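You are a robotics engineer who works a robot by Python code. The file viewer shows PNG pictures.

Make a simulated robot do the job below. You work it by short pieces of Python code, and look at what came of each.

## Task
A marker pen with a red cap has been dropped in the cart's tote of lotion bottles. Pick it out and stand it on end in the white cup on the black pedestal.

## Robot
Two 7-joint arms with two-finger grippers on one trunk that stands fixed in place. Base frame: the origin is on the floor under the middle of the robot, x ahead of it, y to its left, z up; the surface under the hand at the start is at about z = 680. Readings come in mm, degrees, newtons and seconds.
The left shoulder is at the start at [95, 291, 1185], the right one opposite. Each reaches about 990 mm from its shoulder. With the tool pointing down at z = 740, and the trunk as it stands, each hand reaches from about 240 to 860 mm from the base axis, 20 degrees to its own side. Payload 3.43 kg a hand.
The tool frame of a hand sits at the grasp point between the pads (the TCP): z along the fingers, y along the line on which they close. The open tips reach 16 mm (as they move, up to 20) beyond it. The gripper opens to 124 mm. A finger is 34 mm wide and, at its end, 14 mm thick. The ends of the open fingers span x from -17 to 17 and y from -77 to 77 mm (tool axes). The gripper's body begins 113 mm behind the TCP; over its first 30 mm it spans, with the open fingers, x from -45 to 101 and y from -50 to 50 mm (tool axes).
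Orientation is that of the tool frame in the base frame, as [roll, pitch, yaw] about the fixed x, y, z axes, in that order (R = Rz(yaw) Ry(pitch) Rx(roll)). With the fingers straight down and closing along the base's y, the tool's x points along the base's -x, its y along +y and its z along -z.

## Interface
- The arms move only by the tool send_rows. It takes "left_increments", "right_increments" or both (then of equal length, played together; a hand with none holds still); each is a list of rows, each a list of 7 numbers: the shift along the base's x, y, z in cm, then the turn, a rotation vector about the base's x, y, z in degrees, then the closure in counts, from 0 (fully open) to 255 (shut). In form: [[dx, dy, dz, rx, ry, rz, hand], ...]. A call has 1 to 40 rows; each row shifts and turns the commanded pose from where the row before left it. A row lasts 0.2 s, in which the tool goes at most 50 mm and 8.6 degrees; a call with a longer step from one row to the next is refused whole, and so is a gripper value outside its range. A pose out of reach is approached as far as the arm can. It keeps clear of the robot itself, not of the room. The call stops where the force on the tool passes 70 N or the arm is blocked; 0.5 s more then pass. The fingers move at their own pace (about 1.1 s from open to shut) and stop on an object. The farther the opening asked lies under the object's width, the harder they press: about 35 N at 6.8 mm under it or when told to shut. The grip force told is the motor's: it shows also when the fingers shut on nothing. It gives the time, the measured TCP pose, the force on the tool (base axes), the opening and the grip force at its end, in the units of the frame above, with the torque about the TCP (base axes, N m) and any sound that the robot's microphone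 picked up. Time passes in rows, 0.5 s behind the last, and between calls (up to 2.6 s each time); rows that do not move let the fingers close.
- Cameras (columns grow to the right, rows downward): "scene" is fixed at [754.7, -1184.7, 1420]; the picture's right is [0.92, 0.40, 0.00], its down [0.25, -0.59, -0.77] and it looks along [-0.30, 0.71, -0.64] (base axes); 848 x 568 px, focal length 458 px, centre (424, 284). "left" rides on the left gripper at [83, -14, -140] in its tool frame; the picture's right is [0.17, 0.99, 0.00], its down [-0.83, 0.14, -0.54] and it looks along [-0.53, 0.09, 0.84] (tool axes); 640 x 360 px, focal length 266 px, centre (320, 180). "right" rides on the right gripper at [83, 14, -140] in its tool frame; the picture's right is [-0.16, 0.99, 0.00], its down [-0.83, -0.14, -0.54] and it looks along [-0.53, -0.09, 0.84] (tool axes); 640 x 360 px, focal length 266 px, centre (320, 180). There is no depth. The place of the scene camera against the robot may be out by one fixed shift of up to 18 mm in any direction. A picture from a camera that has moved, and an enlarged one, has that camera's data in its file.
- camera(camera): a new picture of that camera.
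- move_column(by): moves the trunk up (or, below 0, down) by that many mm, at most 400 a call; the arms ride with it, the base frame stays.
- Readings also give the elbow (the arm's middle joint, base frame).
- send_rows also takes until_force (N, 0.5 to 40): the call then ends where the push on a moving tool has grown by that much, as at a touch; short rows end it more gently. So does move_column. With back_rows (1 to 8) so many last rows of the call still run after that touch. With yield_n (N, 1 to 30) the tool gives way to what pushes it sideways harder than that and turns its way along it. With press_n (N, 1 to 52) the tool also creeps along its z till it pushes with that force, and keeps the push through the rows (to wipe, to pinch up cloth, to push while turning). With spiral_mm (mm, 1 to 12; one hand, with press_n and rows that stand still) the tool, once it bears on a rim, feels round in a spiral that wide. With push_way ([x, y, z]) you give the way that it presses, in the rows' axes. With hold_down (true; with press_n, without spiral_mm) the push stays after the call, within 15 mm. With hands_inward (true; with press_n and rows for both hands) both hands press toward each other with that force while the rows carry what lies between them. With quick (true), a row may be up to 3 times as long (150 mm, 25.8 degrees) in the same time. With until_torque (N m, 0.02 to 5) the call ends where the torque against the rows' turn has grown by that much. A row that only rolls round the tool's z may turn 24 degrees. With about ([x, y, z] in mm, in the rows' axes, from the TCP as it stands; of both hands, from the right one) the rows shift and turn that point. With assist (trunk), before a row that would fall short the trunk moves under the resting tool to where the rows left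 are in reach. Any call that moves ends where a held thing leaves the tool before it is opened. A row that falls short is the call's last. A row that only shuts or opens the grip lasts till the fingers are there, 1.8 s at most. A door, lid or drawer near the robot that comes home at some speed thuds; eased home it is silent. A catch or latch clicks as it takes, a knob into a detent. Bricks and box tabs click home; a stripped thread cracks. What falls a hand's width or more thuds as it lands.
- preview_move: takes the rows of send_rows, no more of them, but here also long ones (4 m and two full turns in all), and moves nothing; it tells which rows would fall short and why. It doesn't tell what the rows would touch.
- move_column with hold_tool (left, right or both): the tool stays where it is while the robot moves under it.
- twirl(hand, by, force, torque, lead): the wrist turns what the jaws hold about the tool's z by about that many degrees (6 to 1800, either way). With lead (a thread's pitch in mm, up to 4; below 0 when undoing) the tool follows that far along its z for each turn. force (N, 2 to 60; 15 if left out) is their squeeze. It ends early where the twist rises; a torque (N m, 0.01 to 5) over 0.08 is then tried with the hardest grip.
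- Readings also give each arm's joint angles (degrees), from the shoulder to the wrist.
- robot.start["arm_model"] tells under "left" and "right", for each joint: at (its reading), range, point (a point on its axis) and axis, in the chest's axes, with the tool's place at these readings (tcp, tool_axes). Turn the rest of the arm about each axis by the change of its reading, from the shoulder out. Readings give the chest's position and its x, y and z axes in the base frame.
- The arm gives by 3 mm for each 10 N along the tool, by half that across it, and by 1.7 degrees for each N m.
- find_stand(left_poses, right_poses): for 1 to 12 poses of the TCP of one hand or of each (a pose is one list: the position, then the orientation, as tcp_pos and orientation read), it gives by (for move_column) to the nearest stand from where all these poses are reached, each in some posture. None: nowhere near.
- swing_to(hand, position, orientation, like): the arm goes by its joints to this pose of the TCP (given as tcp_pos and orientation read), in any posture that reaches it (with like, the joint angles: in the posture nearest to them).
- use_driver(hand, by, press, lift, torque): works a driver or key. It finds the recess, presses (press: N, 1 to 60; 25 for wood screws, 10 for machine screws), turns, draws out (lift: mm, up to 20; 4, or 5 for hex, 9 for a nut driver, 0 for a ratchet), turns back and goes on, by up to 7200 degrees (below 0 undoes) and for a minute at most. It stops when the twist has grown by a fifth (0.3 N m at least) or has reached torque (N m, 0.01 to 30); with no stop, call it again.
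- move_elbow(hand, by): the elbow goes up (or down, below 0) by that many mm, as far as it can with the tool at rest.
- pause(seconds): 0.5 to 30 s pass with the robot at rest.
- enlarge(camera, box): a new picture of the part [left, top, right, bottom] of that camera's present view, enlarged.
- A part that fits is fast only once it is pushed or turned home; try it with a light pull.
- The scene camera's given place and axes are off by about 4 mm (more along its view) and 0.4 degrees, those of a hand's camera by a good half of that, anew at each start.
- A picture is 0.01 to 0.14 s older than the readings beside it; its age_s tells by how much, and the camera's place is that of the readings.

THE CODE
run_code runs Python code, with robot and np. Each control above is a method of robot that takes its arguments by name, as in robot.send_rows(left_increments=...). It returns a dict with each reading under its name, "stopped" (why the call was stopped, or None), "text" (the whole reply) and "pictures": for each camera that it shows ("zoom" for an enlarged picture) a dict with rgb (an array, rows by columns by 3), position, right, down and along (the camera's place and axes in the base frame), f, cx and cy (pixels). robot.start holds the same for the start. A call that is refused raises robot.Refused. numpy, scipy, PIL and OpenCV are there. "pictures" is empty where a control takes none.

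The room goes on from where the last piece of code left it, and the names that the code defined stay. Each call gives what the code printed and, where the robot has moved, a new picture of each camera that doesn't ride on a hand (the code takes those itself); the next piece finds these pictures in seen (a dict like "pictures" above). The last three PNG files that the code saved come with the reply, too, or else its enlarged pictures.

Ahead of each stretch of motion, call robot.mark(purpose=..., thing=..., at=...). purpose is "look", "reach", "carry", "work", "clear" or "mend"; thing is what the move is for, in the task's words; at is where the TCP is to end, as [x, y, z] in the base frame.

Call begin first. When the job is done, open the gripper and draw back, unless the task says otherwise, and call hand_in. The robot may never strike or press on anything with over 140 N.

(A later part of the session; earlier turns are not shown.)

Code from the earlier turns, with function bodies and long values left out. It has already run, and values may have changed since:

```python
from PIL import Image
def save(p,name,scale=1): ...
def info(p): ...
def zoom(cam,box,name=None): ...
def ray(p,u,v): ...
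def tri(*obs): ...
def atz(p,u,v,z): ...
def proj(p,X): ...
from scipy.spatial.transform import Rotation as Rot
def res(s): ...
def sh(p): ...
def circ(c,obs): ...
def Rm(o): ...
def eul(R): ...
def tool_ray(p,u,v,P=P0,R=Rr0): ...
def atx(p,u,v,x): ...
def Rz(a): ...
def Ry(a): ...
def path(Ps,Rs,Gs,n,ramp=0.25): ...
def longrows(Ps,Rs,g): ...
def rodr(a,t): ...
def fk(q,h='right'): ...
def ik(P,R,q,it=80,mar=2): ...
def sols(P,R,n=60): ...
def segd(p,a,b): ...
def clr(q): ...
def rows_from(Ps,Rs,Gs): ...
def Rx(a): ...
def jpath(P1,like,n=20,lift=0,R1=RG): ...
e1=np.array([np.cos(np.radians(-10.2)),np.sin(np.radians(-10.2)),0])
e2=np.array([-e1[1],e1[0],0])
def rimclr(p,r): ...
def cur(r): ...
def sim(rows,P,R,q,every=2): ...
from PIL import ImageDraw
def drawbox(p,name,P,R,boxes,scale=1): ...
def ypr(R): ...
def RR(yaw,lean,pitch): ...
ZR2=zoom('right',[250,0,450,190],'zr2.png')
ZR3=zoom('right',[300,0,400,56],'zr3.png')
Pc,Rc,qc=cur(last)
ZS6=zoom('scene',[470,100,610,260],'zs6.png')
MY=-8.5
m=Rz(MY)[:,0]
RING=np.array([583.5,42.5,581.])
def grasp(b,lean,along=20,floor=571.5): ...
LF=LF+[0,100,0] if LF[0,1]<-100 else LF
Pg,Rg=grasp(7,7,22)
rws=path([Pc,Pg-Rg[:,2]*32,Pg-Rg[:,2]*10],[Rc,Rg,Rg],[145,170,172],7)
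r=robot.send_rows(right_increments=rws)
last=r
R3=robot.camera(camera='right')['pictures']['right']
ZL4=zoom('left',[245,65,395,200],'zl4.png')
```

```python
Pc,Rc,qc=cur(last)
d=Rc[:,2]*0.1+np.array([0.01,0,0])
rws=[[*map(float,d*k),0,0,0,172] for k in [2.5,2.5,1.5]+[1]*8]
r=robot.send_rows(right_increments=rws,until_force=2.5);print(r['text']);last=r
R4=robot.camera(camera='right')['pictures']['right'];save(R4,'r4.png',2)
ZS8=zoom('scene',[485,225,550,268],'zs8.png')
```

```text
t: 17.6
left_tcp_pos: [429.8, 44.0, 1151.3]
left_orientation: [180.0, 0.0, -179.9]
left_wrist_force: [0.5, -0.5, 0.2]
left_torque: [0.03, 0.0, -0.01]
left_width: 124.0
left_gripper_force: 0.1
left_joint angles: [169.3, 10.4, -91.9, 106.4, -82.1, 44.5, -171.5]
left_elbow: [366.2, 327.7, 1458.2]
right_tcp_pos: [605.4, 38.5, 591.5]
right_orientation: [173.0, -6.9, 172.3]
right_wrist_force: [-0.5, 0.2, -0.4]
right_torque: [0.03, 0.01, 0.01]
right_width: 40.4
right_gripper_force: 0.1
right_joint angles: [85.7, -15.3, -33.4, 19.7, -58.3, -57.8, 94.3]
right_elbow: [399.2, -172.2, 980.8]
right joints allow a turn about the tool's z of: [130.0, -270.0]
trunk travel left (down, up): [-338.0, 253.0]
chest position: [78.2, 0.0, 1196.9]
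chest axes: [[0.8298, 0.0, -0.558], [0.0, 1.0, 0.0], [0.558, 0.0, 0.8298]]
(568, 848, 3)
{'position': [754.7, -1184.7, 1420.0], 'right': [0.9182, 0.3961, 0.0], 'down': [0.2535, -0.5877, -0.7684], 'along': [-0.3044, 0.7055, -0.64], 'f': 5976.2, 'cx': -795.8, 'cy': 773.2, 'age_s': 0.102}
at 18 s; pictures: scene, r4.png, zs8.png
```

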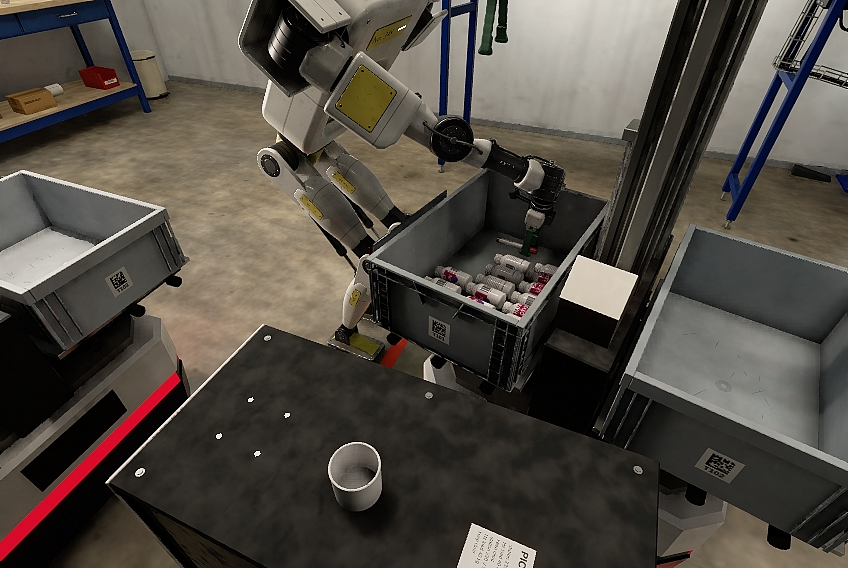

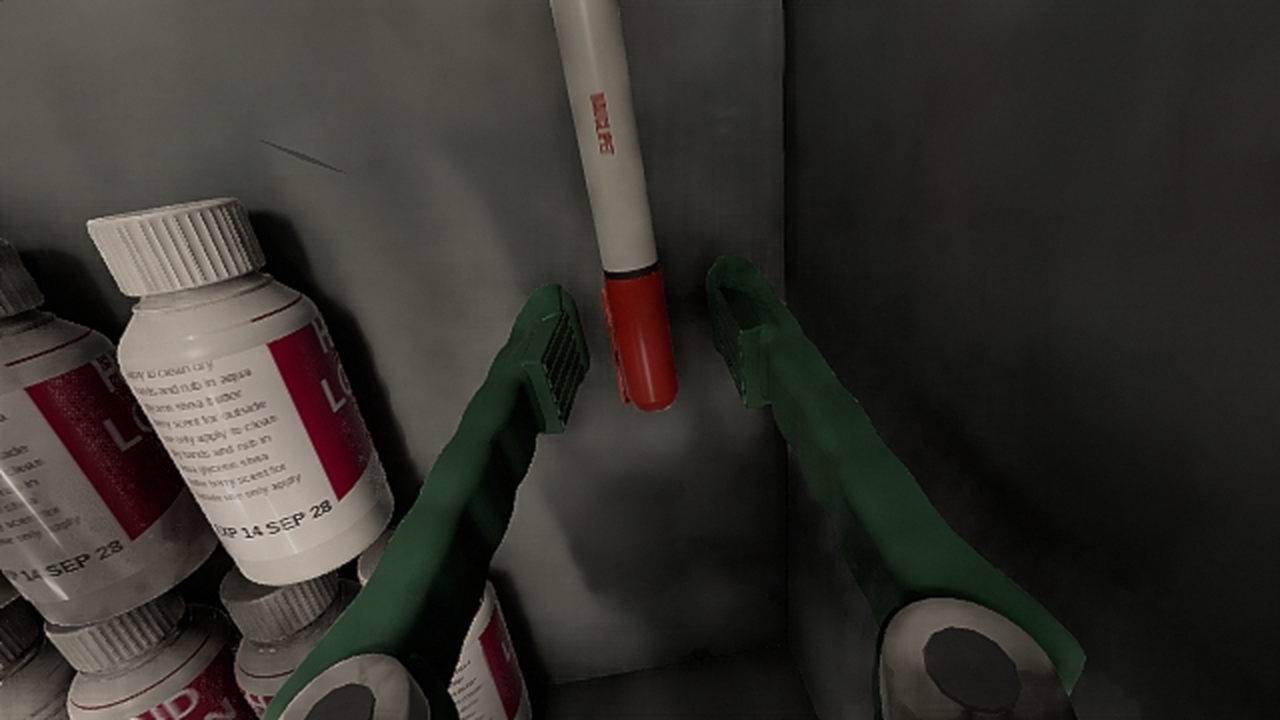

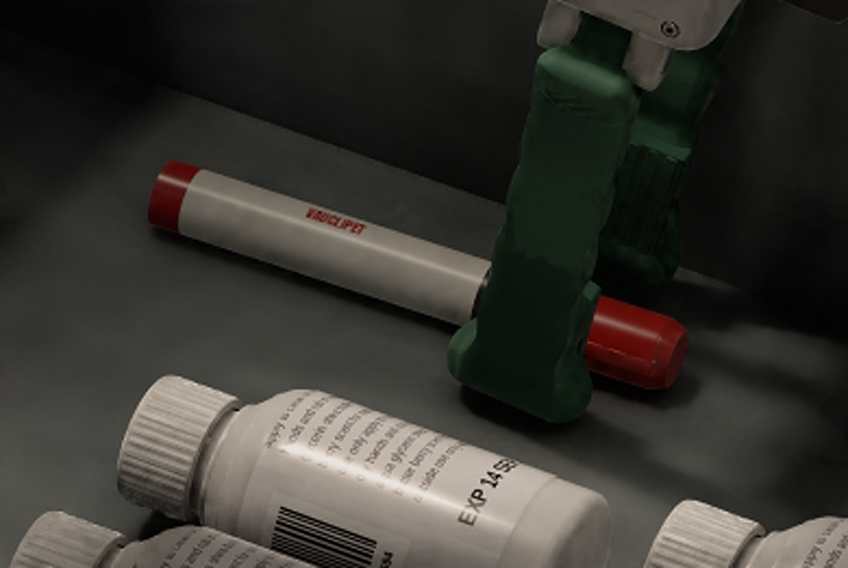

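```python
Pc,Rc,qc=cur(last)
ZR4=zoom('right',[110,30,400,215],'zr4.png');save(ZR4,'zr4.png',2)
def totool(X): return np.round(Rc.T@(np.array(X)-Pc),1)
for nm,obs in dict(text0=[(ZR3,347,118),(R3,601/2,90/2),(R4,597/2,93/2)],text1=[(ZR3,365,286),(R3,610/2,148/2),(R4,606/2,156/2)],ring=[(ZR2,346,183),(R3,633/2,260/2),(R4,631/2,275/2)],
   scr0=[(ZR2,69,80),(R3,287/2,131/2),(R4,260/2,140/2)],scr1=[(ZR2,131,104),(R3,366/2,164/2),(R4,346/2,173/2)]).items():
    X,e=tri(*obs);print(nm,X,e,totool(X))
print(tri((R4,601.5/2,124.5/2),(sh(ZS8),336,220)))
print('finger tip in scene',[proj(sh(ZS8),Pc+Rc@np.array([x,-33,19])).round(0) for x in(17,-17)])
```

```text
(360, 640, 3)
{'position': [538.7, 44.4, 739.1], 'right': [0.3084, 0.9461, 0.0989], 'down': [0.8503, -0.3208, 0.4172], 'along': [0.4265, -0.0446, -0.9034], 'f': 518.5, 'cx': 446.5, 'cy': 291.9, 'age_s': 0.035}
text0 [536.1  49.6 578.8] [0.2, 0.8, 1.1] [68.1 -0.9 21.1]
text1 [552.   47.  575.3] [0.3, 1.0, 0.8] [51.7 -1.5 22.6]
ring [591.1  42.7 563.6] [0.4, 0.9, 0.8] [11.3 -1.4 29.5]
scr0 [517.6 -44.2 567.5] [0.2, 0.9, 0.9] [ 72.5 -97.   21.3]
scr1 [533.  -26.1 569.4] [0.4, 1.3, 1.0] [ 60.  -76.8  20.3]
(array([541.3,  48.2, 584.8]), [1.5, 1.5])
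finger tip in scene [array([460., 388.]), array([591., 445.])]
at 18 s; pictures: zr4.png
```

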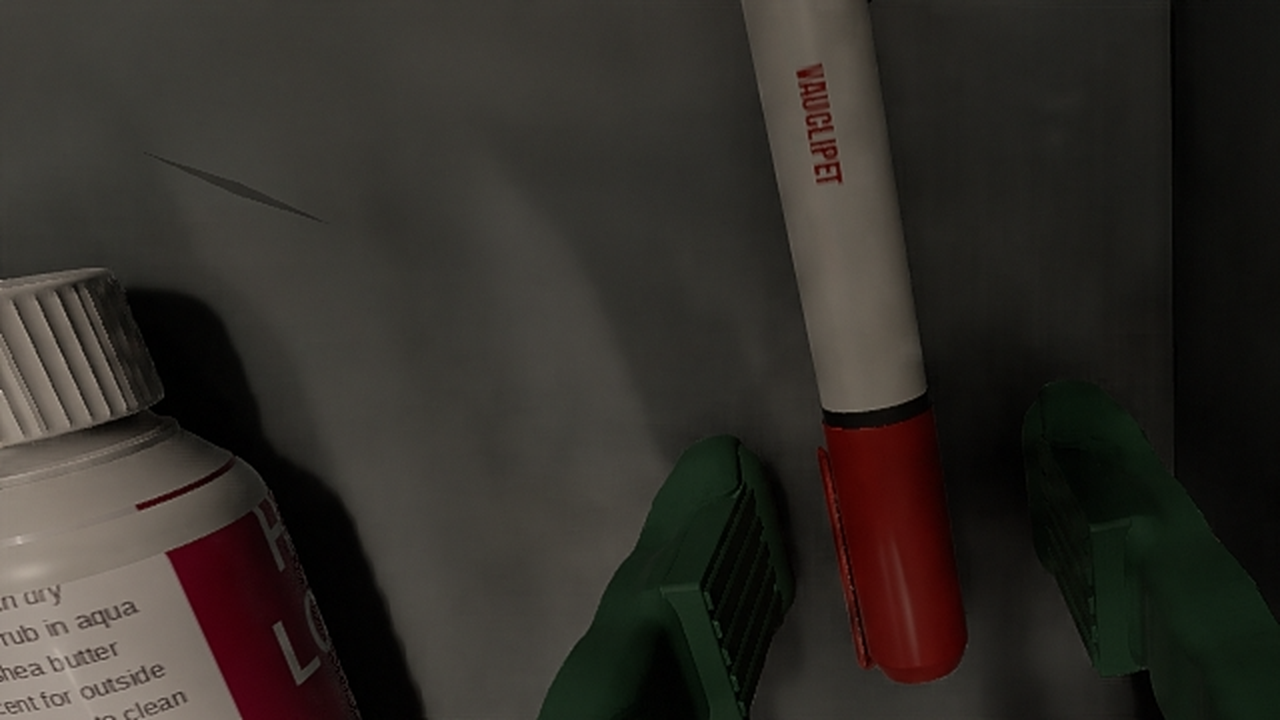

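```python
rws=[[0,0.005,-0.09,0,0,0,172] for k in range(7)]
r=robot.send_rows(right_increments=rws,until_force=2.0);last=r
print(r['stopped'],r['right_tcp_pos'],r['right_wrist_force'],r['right_torque'])
if r['stopped'] and r['right_wrist_force'][2]>0.5:
    r=robot.send_rows(right_increments=[[0,0,0,0,0,0,255]]);last=r;print(r['text'])
ZR5=zoom('right',[170,0,460,215],'zr5.png');save(ZR5,'zr5.png',2)
ZS9=zoom('scene',[485,225,550,268],'zs9.png')
```

```text
stopped in row 3 (right hand): the force on the tool changed by as much as was asked; the commanded pose now lies on the row's line, as far along as the tool got [606.1, 38.1, 589.5] [-0.1, -0.4, 0.2] [0.0, 0.01, 0.0]
(360, 640, 3)
{'position': [540.0, 43.8, 737.8], 'right': [0.3092, 0.9458, 0.1], 'down': [0.8502, -0.322, 0.4163], 'along': [0.4259, -0.0438, -0.9037], 'f': 446.2, 'cx': 328.4, 'cy': 301.4, 'age_s': 0.026}
(568, 848, 3)
{'position': [754.7, -1184.7, 1420.0], 'right': [0.9182, 0.3961, 0.0], 'down': [0.2535, -0.5877, -0.7684], 'along': [-0.3044, 0.7055, -0.64], 'f': 5976.2, 'cx': -795.8, 'cy': 773.2, 'age_s': 0.059}
at 19 s; pictures: scene, zr5.png, zs9.png
```

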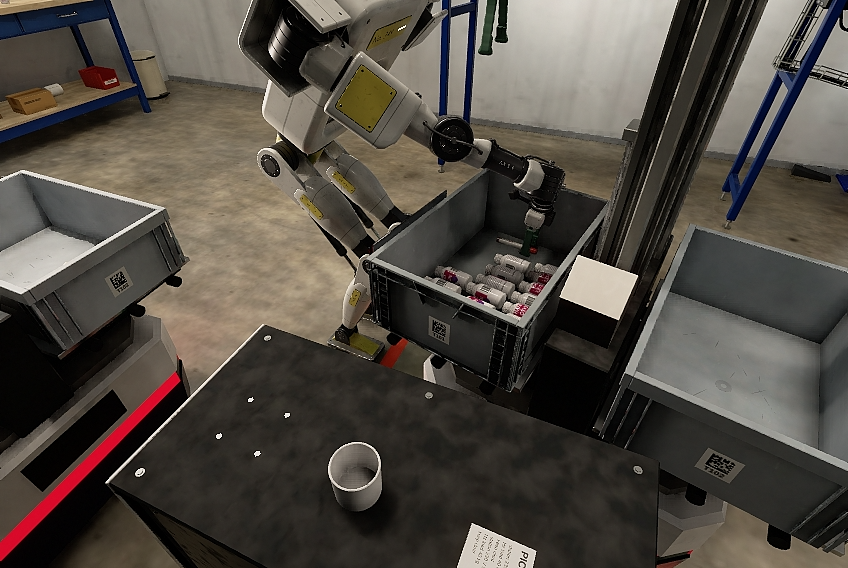

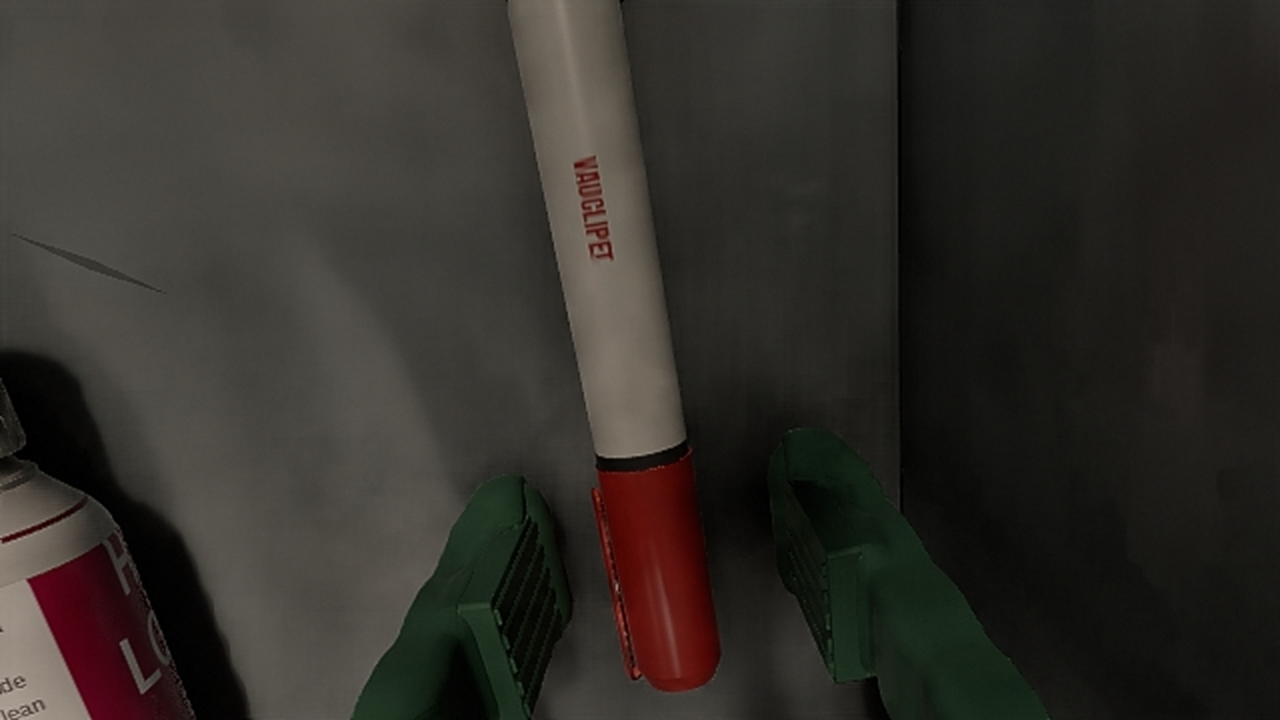

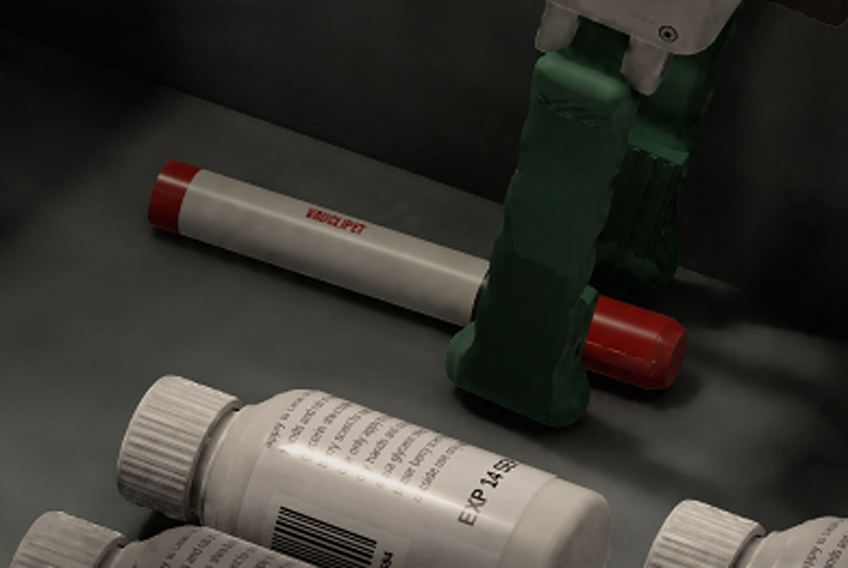

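```python
r=robot.send_rows(right_increments=[[0,0,0,0,0,0,200],[0,0,-0.05,0,0,0,220],[0,0,0,0,0,0,255]]);last=r;print(r['text']);GR=r
ZR6=zoom('right',[170,0,460,215],'zr6.png');save(ZR6,'zr6.png',2)
ZS10=zoom('scene',[485,225,550,268],'zs10.png')
Pc,Rc,qc=cur(last)
RP=RR(-35,0,83)
back=path([Pc,Pc+[-10,-20,80],(565,-180,810),(555,-470,930),(535,-720,935),(514,-878,900)],[Rc,RR(-7,10,-2),RR(-2,13,6),RR(-5,12,30),RR(-20,5,58),RP],[255]*6,30)
print(robot.preview_move(right_increments=back+[[0,0,-10,0,0,0,255]])['text'])
sim(back+[[0,0,-10,0,0,0,255]],Pc,Rc,qc);
```

```text
t: 20.3
left_tcp_pos: [429.8, 44.0, 1151.3]
left_orientation: [180.0, 0.0, -179.9]
left_wrist_force: [0.1, -0.2, 0.6]
left_torque: [0.0, -0.01, -0.03]
left_width: 124.0
left_gripper_force: 0.0
left_joint angles: [169.3, 10.4, -91.9, 106.4, -82.1, 44.5, -171.5]
left_elbow: [366.2, 327.7, 1458.2]
right_tcp_pos: [606.0, 38.1, 589.3]
right_orientation: [173.0, -6.8, 172.3]
right_wrist_force: [0.6, -0.1, -0.3]
right_torque: [0.0, 0.02, 0.06]
right_width: 18.4
right_gripper_force: 34.4
right_joint angles: [85.7, -15.4, -33.5, 19.5, -57.9, -57.8, 94.0]
right_elbow: [399.2, -172.2, 980.8]
right joints allow a turn about the tool's z of: [130.0, -260.0]
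trunk travel left (down, up): [-338.0, 253.0]
chest position: [78.2, 0.0, 1196.9]
chest axes: [[0.8298, 0.0, -0.558], [0.0, 1.0, 0.0], [0.558, 0.0, 0.8298]]
(360, 640, 3)
{'position': [539.9, 43.8, 737.5], 'right': [0.3092, 0.9457, 0.1], 'down': [0.8501, -0.322, 0.4166], 'along': [0.4262, -0.0439, -0.9035], 'f': 446.2, 'cx': 328.4, 'cy': 301.4, 'age_s': 0.026}
(568, 848, 3)
{'position': [754.7, -1184.7, 1420.0], 'right': [0.9182, 0.3961, 0.0], 'down': [0.2535, -0.5877, -0.7684], 'along': [-0.3044, 0.7055, -0.64], 'f': 5976.2, 'cx': -795.8, 'cy': 773.2, 'age_s': 0.06}
max step 4.72 7.23
every row is in reach
1 [605.  38. 594.] [ 85. -15. -34.  21. -60. -58.  96.] [ 399. -176.  977.] 212 0.0
3 [601.  31. 630.] [ 82. -11. -33.  37. -75. -62. 111.] [ 392. -201.  956.] 233 0.0
5 [593.  10. 684.] [  68.  -22.    6.   58.  -83. -101.   97.] [ 324. -150.  909.] 230 0.018
7 [582. -46. 736.] [  65.  -22.   11.   69.  -83. -105.   87.] [ 306. -153.  893.] 235 0.196
9 [ 570. -127.  782.] [  50.  -10.  -11.  107.   10. -114.    8.] [ 228. -218.  831.] 224 0.083
11 [ 564. -204.  823.] [  46.   -8.   -4.  117.   10. -114.   -1.] [ 205. -236.  820.] 255 0.168
13 [ 561. -281.  866.] [  45.   -7.    5.  125.   10. -114.   -8.] [ 200. -248.  817.] 294 0.204
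15 [ 559. -361.  905.] [  48.   -7.   16.  129.   10. -114.  -18.] [ 218. -251.  822.] 338 0.224
17 [ 556. -443.  928.] [  54.   -8.   30.  128.   10. -114.  -31.] [ 254. -256.  836.] 372 0.214
19 [ 552. -527.  932.] [  67.   -8.   51.  126.    0. -114.  -39.] [ 321. -260.  874.] 339 0.109
21 [ 545. -613.  934.] [  75.   -3.   64.  122.    2. -113.  -52.] [ 359. -297.  904.] 336 0.0
23 [ 537. -699.  935.] [  84.   -1.   77.  116.    7. -102.  -68.] [ 396. -319.  945.] 326 0.0
25 [ 528. -779.  928.] [102.   4.  98. 109.   7. -91. -93.] [ 446. -352. 1037.] 318 0.001
27 [ 520. -840.  912.] [ 117.   17.  120.  100.   -2.  -84. -113.] [ 451. -429. 1129.] 362 0.0
29 [ 515. -874.  901.] [ 122.   26.  130.   93.   -7.  -82. -121.] [ 430. -480. 1153.] 391 0.0
31 [ 514. -878.  800.] [ 116.   38.  146.   78.   17.  -80. -158.] [ 380. -542. 1117.] 410 0.002
at 20 s; pictures: scene, zr6.png, zs10.png
```

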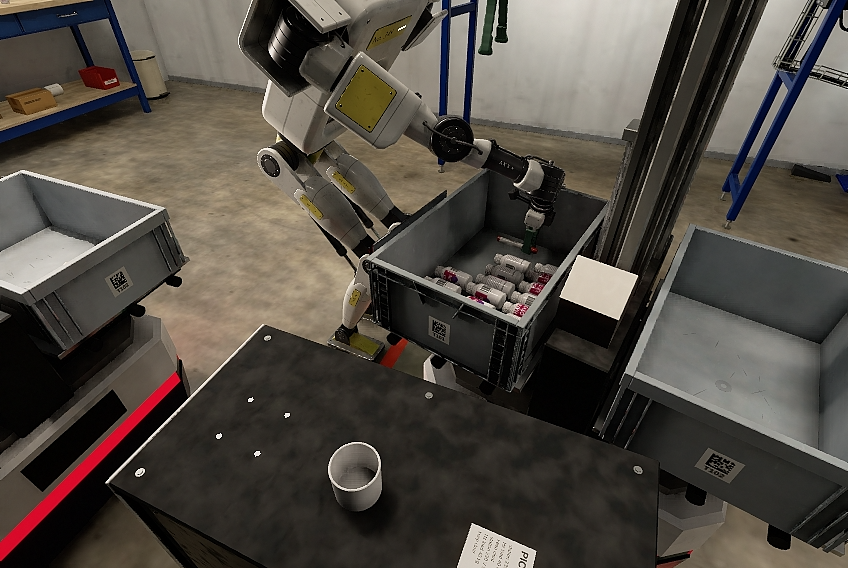

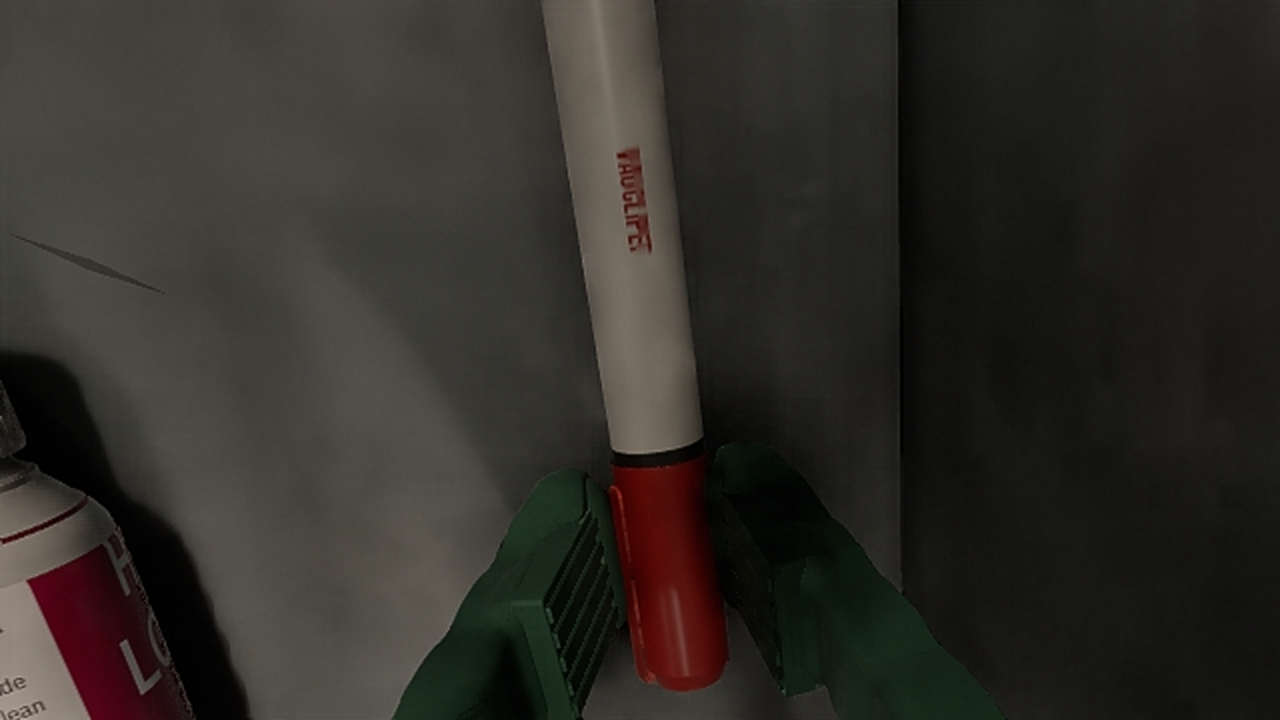

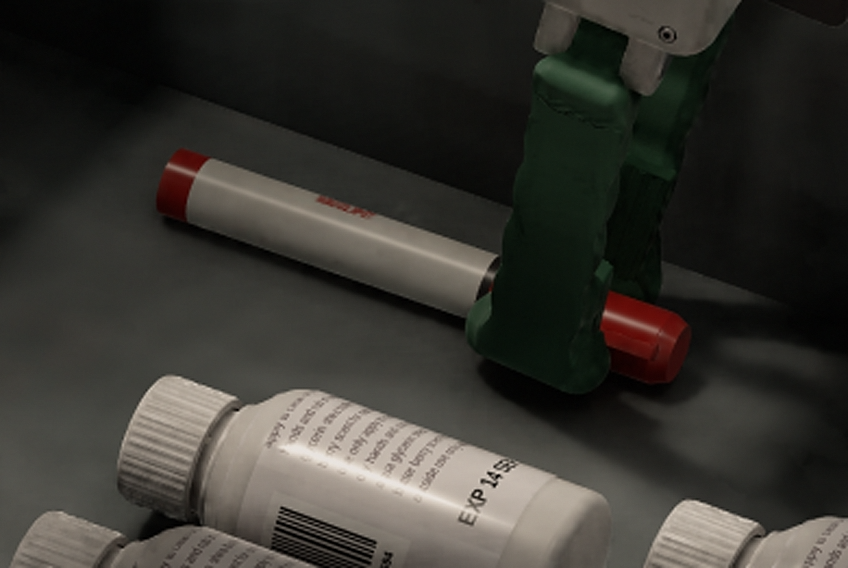

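```python
PG_,RG_,_=cur(GR)
lift=path([Pc,Pc+[-6,-14,55],(582,-50,725)],[Rc,RR(-8,9,-4),RR(-6,11,0)],[255]*3,7)
pv=robot.preview_move(right_increments=lift)['text'];print(pv)
robot.mark(purpose='carry',thing='marker pen with the red cap',at=[514,-877,800])
r=robot.send_rows(right_increments=lift);last=r;print(r['text'])
R7=robot.camera(camera='right')['pictures']['right']
ZR7=zoom('right',[170,0,460,215],'zr7.png');save(ZR7,'zr7.png',2)
ZS11=zoom('scene',[480,180,570,250],'zs11.png')
ZL5=zoom('left',[220,70,370,190],'zl5.png');save(ZL5,'zl5.png',2)
```

```text
max step 3.02 1.72
every row is in reach
t: 22.9
left_tcp_pos: [430.0, 44.2, 1151.1]
left_orientation: [180.0, 0.0, -179.9]
left_wrist_force: [0.3, -0.7, 0.5]
left_torque: [0.0, 0.04, 0.02]
left_width: 124.0
left_gripper_force: 0.1
left_joint angles: [169.3, 10.4, -91.9, 106.4, -82.2, 44.5, -171.5]
left_elbow: [366.2, 327.7, 1458.2]
right_tcp_pos: [581.2, -50.1, 722.7]
right_orientation: [169.2, -0.1, 173.9]
right_wrist_force: [-0.5, -0.5, -0.4]
right_torque: [0.01, -0.02, -0.01]
right_width: 18.4
right_gripper_force: 33.7
right_joint angles: [99.7, 14.1, -76.2, 79.7, -82.3, -20.1, 155.5]
right_elbow: [446.0, -354.4, 1036.1]
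right joints allow a turn about the tool's z of: [10.0, -360.0]
trunk travel left (down, up): [-338.0, 253.0]
chest position: [78.3, 0.2, 1196.6]
chest axes: [[0.8296, -0.0001, -0.5583], [0.0001, 1.0, -0.0002], [0.5583, 0.0001, 0.8296]]
(360, 640, 3)
{'position': [498.9, -55.4, 861.8], 'right': [0.2686, 0.9459, 0.1818], 'down': [0.802, -0.3242, 0.5018], 'along': [0.5336, 0.0111, -0.8457], 'f': 446.2, 'cx': 328.4, 'cy': 301.4, 'age_s': 0.034}
(568, 848, 3)
{'position': [754.7, -1184.7, 1420.0], 'right': [0.9182, 0.3961, 0.0], 'down': [0.2535, -0.5877, -0.7684], 'along': [-0.3044, 0.7055, -0.64], 'f': 3717.0, 'cx': -395.5, 'cy': 843.9, 'age_s': 0.068}
(360, 640, 3)
{'position': [348.7, 30.4, 1292.0], 'right': [-0.1651, 0.9862, -0.0016], 'down': [0.8303, 0.1399, 0.5396], 'along': [0.5324, 0.0878, -0.8419], 'f': 799.4, 'cx': 395.0, 'cy': 330.0, 'age_s': 0.035}
at 23 s; pictures: scene, zr7.png, zs11.png, zl5.png
```

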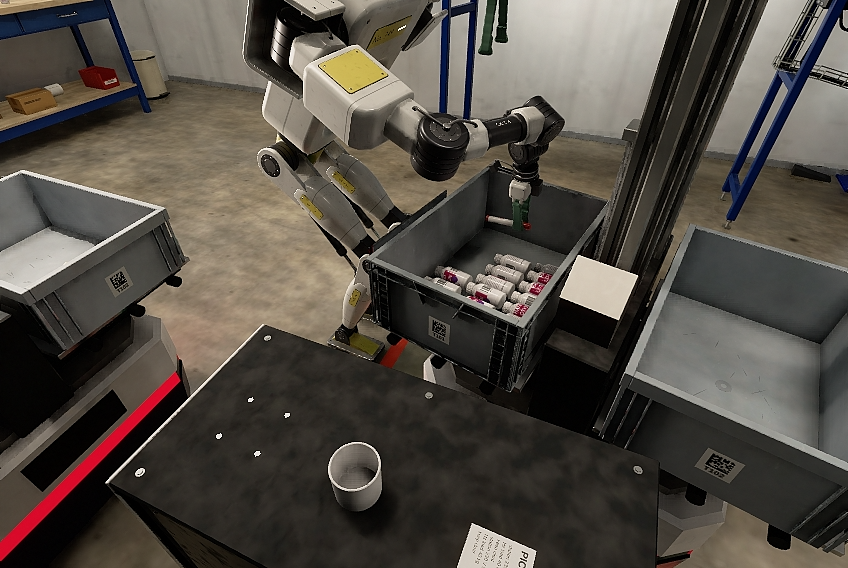

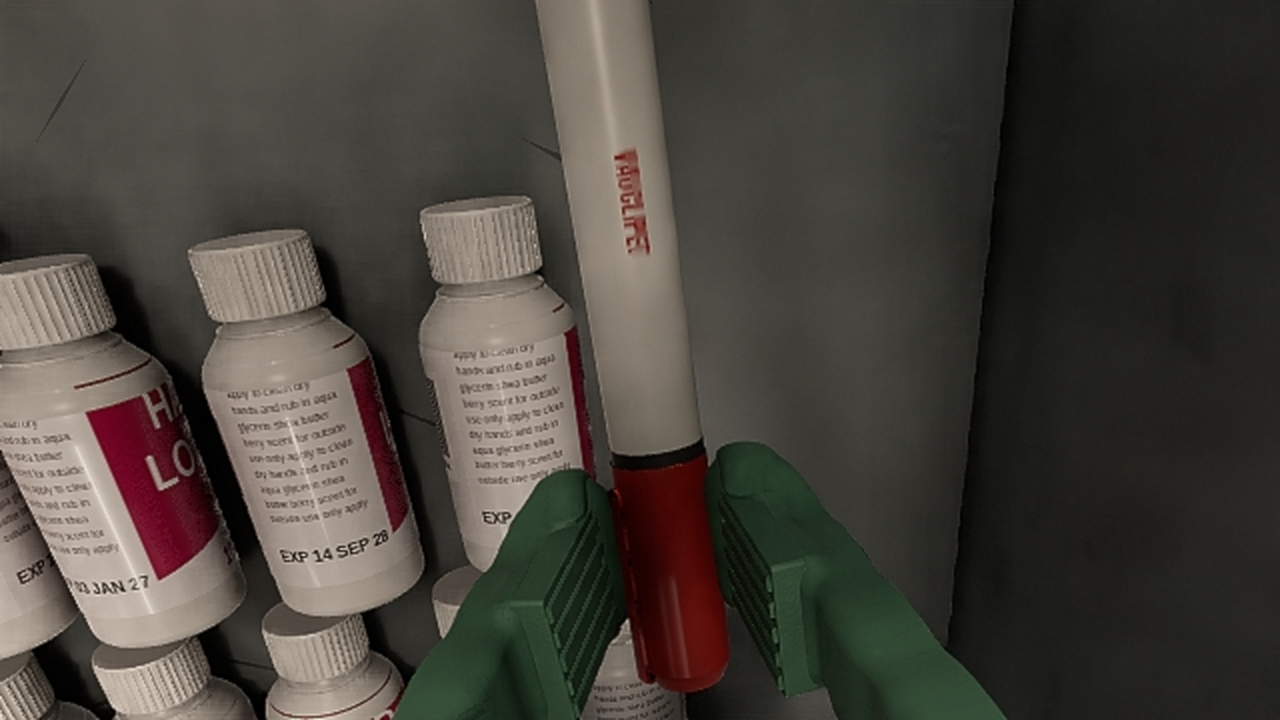

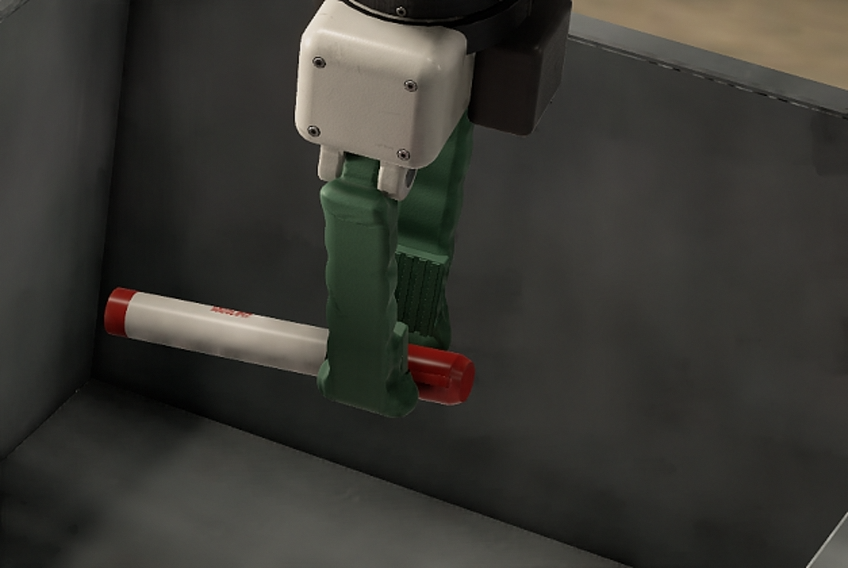

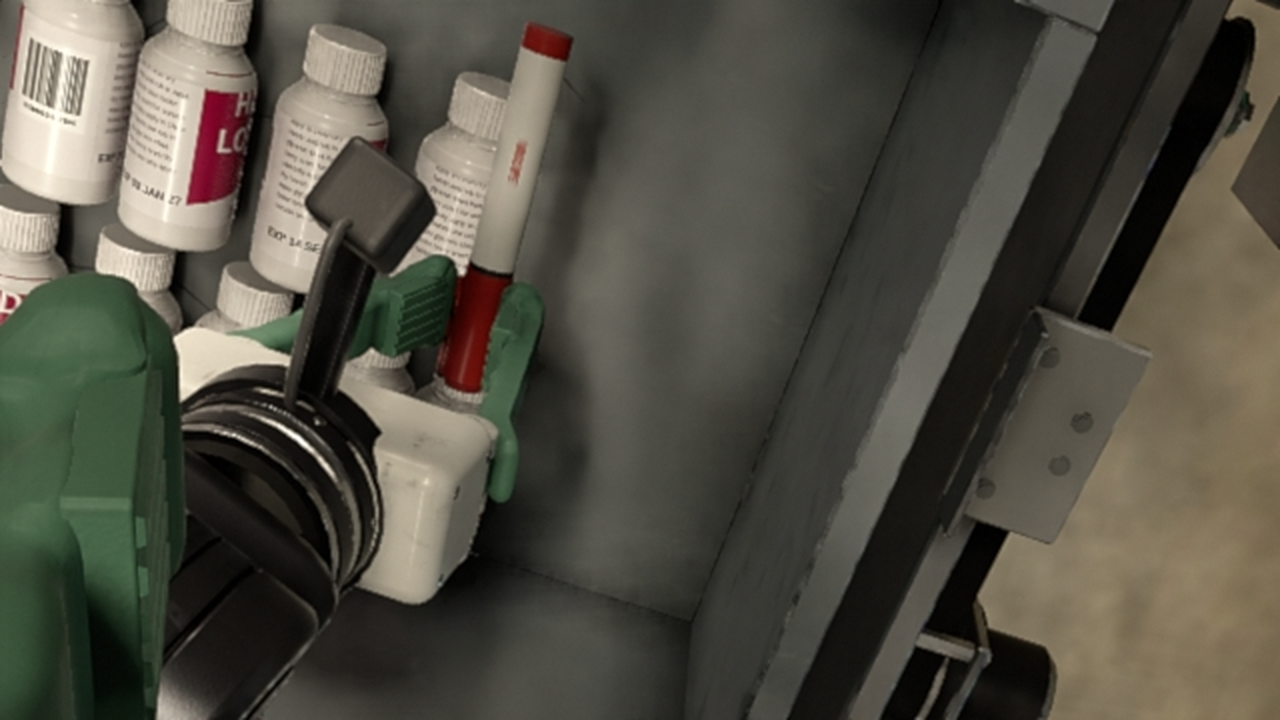

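```python
Pc,Rc,qc=cur(last)
T,e=tri((ZL5,549/2,31/2),(sh(ZS11),112,309));print(T,e,totool(T))
T2,e=tri((ZL5,518/2,162/2),(sh(ZS11),232,311),(ZR7,316,101));print(T2,e,totool(T2))
def aty0(p,u,v,P,R):
    o,d=tool_ray(p,u,v,P,R);return o-d*o[1]/d[1]
a=aty0(sh(ZS11),112,309,Pc,Rc);b_=aty0(sh(ZS11),467,381,Pc,Rc);print(a,b_,np.linalg.norm(a-b_),np.degrees(np.arctan2((a-b_)[2],(a-b_)[0])))
print('level dir in tool',RG_.T@-m)
TAIL=np.array([106,0,25.])
RP=RR(-35,0,82.7)
CUP=np.array([524.5,-883.7,757])
PP=CUP+[0,0,25]-RP@TAIL;print(PP)
carry=path([Pc,(572,-190,830),(560,-450,945),(535,-720,940),PP],[Rc,RR(-2,13,6),RR(-5,12,28),RR(-20,5,58),RP],[255]*5,27,ramp=0.22)
print(robot.preview_move(right_increments=carry+[[0,0,-10,0,0,0,255]])['text'])
sim(carry+[[0,0,-10,0,0,0,255]],Pc,Rc,qc,3)
P=Pc.copy();R=Rc.copy()
for i,w in enumerate(carry):
    P=P+np.array(w[:3])*10;R=Rot.from_rotvec(np.radians(w[3:6])).as_matrix()@R
    if i%2: print(i,[(round(X@e1),round(X@e2),round(X[2])) for X in (P+R@TAIL,P+R@np.array([105,14,-150]),P+R@np.array([-25,0,10]))])
```

```text
[476.1 -34.8 703.2] [1.5, 1.5] [106.1   0.3  20.1]
[520.5 -39.2 716. ] [0.9, 1.4, 1.7] [61.5  3.   7.5]
[107.61972218  -0.          20.63802218] [-25.38299967   0.           7.59673136] 133.64056003565605 5.600110905566779
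level dir in tool [ 0.99286872 -0.0005703   0.11921151]
[ 515.22022578 -877.20223214  890.31742613]
max step 4.15 7.05
every row is in reach
1 [581. -54. 726.] [100.  15. -76.  81. -82. -20. 156.] [ 445. -358. 1037.] 228 0.0
4 [ 577. -109.  773.] [105.  24. -77.  94. -83. -16. 159.] [ 440. -422. 1072.] 219 0.001
7 [ 571. -203.  838.] [110.  40. -76. 108. -83. -10. 158.] [ 401. -516. 1120.] 255 0.0
10 [ 567. -309.  901.] [114.  57. -72. 120. -83. -10. 155.] [ 326. -599. 1156.] 326 0.0
13 [ 562. -420.  943.] [114.  75. -69. 123. -76.  -9. 143.] [ 221. -656. 1175.] 410 0.0
16 [ 554. -535.  944.] [108.  93. -71. 124. -58. -16. 129.] [ 110. -677. 1192.] 410 0.0
19 [ 542. -655.  942.] [103. 105. -82. 119. -28. -20. 113.] [  31. -671. 1215.] 410 0.0
22 [ 529. -771.  932.] [101. 107. -99. 110.   7. -24. 100.] [  17. -668. 1213.] 410 0.0
25 [ 518. -858.  899.] [  97.   96. -117.   93.   41.  -28.   96.] [  75. -677. 1179.] 410 0.0
28 [ 515. -877.  790.] [  86.   77. -130.   70.   58.  -37.  111.] [ 169. -661. 1102.] 410 0.0
1 [(477, 35, 711), (477, 15, 885), (607, 42, 727)]
3 [(482, -9, 744), (478, -32, 918), (612, 0, 764)]
5 [(491, -72, 784), (479, -98, 957), (620, -61, 810)]
7 [(502, -137, 816), (476, -165, 988), (629, -128, 854)]
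9 [(517, -203, 848), (472, -231, 1016), (639, -200, 899)]
11 [(533, -272, 871), (470, -300, 1033), (649, -274, 934)]
13 [(550, -343, 873), (468, -368, 1027), (658, -350, 948)]
15 [(571, -417, 861), (465, -426, 1001), (666, -430, 952)]
17 [(592, -494, 850), (466, -487, 973), (671, -512, 954)]
19 [(614, -573, 840), (473, -548, 942), (674, -593, 956)]
21 [(638, -655, 825), (487, -605, 898), (676, -671, 950)]
23 [(660, -728, 800), (506, -656, 843), (675, -736, 930)]
25 [(671, -771, 784), (519, -687, 810), (674, -773, 916)]
at 23 s; pictures: scene
```

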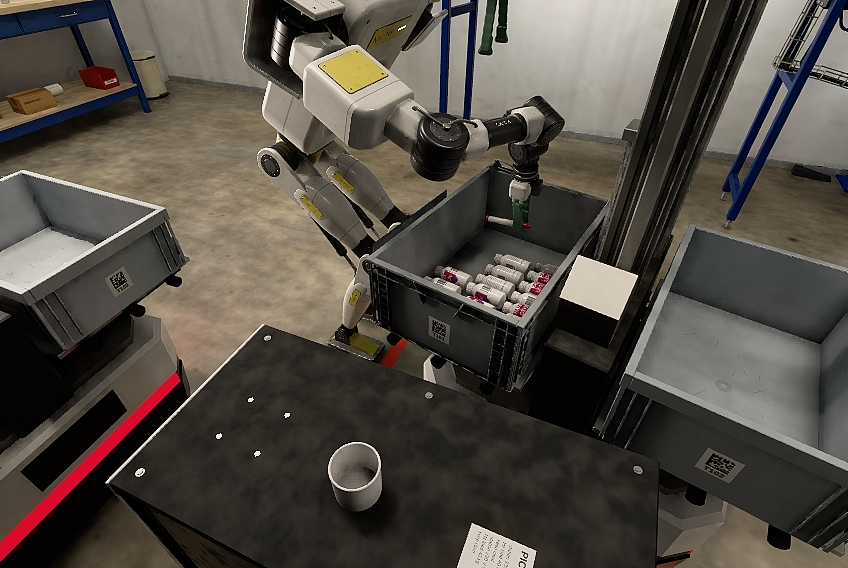

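```python
TAIL=np.array([107.5,0.3,21.5]);RP=RR(-35,0,83.6)
PP=CUP+[0,0,20]-RP@TAIL;print(PP)
carry=path([Pc,(572,-190,825),(560,-450,940),(535,-720,935),PP],[Rc,RR(-2,15,6),RR(-5,13,28),RR(-20,5,58),RP],[255]*5,27,ramp=0.22)
pv=robot.preview_move(right_increments=carry+[[0,0,-10,0,0,0,255]])['text'];print(pv)
if 'every row' in pv:
    robot.mark(purpose='carry',thing='marker pen with the red cap',at=[517,-878,799])
    r=robot.send_rows(right_increments=carry);last=r;print(r['text'])
    R8=robot.camera(camera='right')['pictures']['right'];save(R8,'r8.png',2)
    ZS12=zoom('scene',[200,280,480,530],'zs12.png')
```

```text
[ 516.64174148 -878.56382052  886.22663335]
max step 4.14 7.18
every row is in reach
t: 28.6
left_tcp_pos: [429.8, 44.1, 1151.3]
left_orientation: [180.0, 0.0, -179.9]
left_wrist_force: [-0.7, 0.6, 0.4]
left_torque: [0.01, -0.01, 0.03]
left_width: 124.0
left_gripper_force: 0.0
left_joint angles: [169.2, 10.4, -91.9, 106.5, -82.1, 44.4, -171.5]
left_elbow: [365.0, 330.6, 1456.5]
right_tcp_pos: [517.2, -879.0, 888.8]
right_orientation: [-176.7, 83.4, 148.7]
right_wrist_force: [0.7, 0.1, -0.2]
right_torque: [0.0, -0.01, 0.0]
right_width: 18.3
right_gripper_force: 33.3
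right_joint angles: [104.5, 91.8, -129.8, 85.8, 49.1, -29.9, 98.3]
right_elbow: [102.4, -674.7, 1160.8]
right joints allow a turn about the tool's z of: [70.0, -270.0]
trunk travel left (down, up): [-338.0, 253.0]
chest position: [77.9, -0.1, 1196.7]
chest axes: [[0.83, 0.0, -0.5577], [0.0, 1.0, 0.0], [0.5577, 0.0, 0.83]]
(568, 848, 3)
{'position': [754.7, -1184.7, 1420.0], 'right': [0.9182, 0.3961, 0.0], 'down': [0.2535, -0.5877, -0.7684], 'along': [-0.3044, 0.7055, -0.64], 'f': 1040.8, 'cx': 614.8, 'cy': 9.1, 'age_s': 0.113}
at 29 s; pictures: scene, r8.png, zs12.png
```

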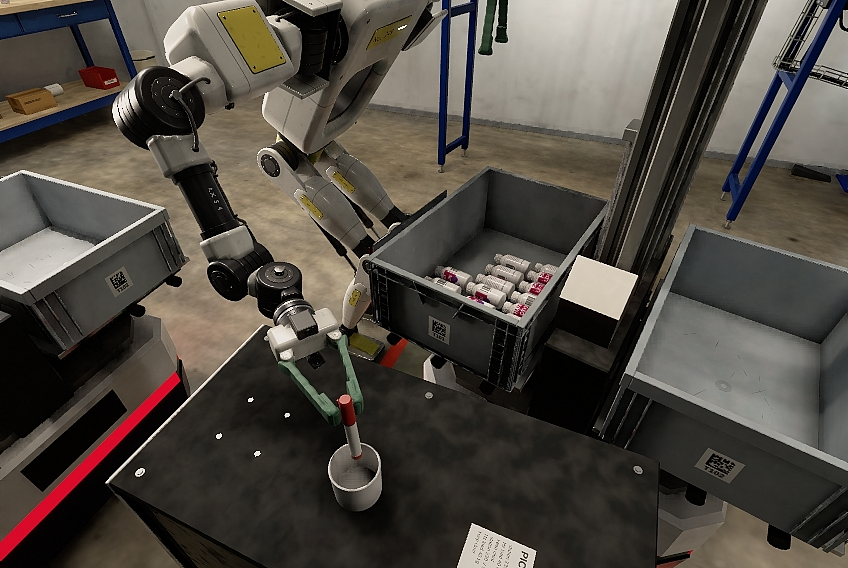

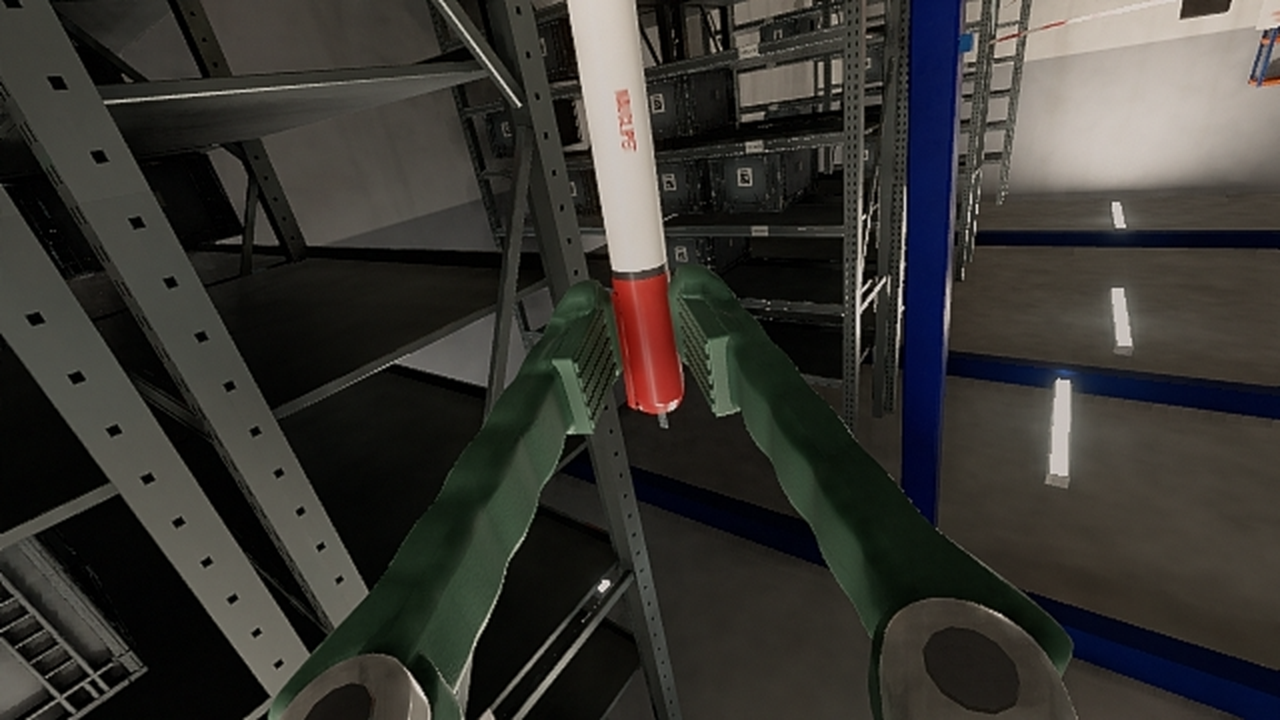

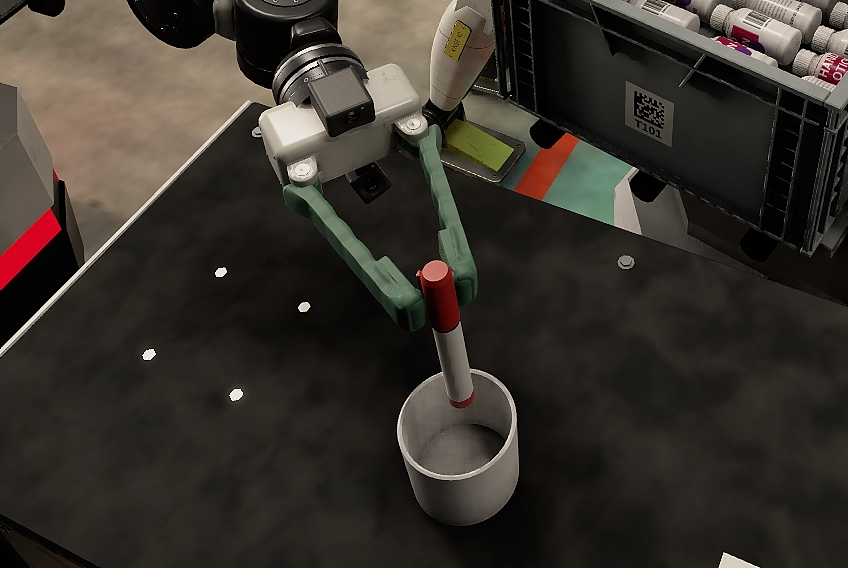

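```python
Pc,Rc,qc=cur(last)
ZS13=zoom('scene',[300,385,410,490],'zs13.png')
ZR8=zoom('right',[170,0,460,215],'zr8.png');save(ZR8,'zr8.png',2)
p=sh(ZS13);Tw=Pc+Rc@TAIL;print(Tw)
im=Image.fromarray(np.array(p['rgb']).astype('uint8')).resize((1696,1136),Image.LANCZOS);d=ImageDraw.Draw(im)
for c,rad,col in [(Tw,8.5,'yellow'),(Tw+[0,0,87],9,'yellow'),(Tw+[0,0,134],7,'yellow'),(CUP,39,'cyan')]:
    d.line([tuple(2*proj(p,c+rad*np.array([np.cos(t),np.sin(t),0]))) for t in np.linspace(0,2*np.pi,40)],fill=col)
im.save('zs13.png')
```

```text
(568, 848, 3)
{'position': [754.7, -1184.7, 1420.0], 'right': [0.9182, 0.3961, 0.0], 'down': [0.2535, -0.5877, -0.7684], 'along': [-0.3044, 0.7055, -0.64], 'f': 2478.0, 'cx': 797.3, 'cy': -546.4, 'age_s': 0.113}
(360, 640, 3)
{'position': [402.7, -784.3, 820.3], 'right': [0.5752, 0.8024, 0.1589], 'down': [-0.4402, 0.1399, 0.8869], 'along': [0.6895, -0.58, 0.4338], 'f': 446.2, 'cx': 328.4, 'cy': 301.4, 'age_s': 0.046}
[ 524.38866682 -884.46869395  779.54339171]
at 29 s; pictures: zr8.png, zs13.png
```

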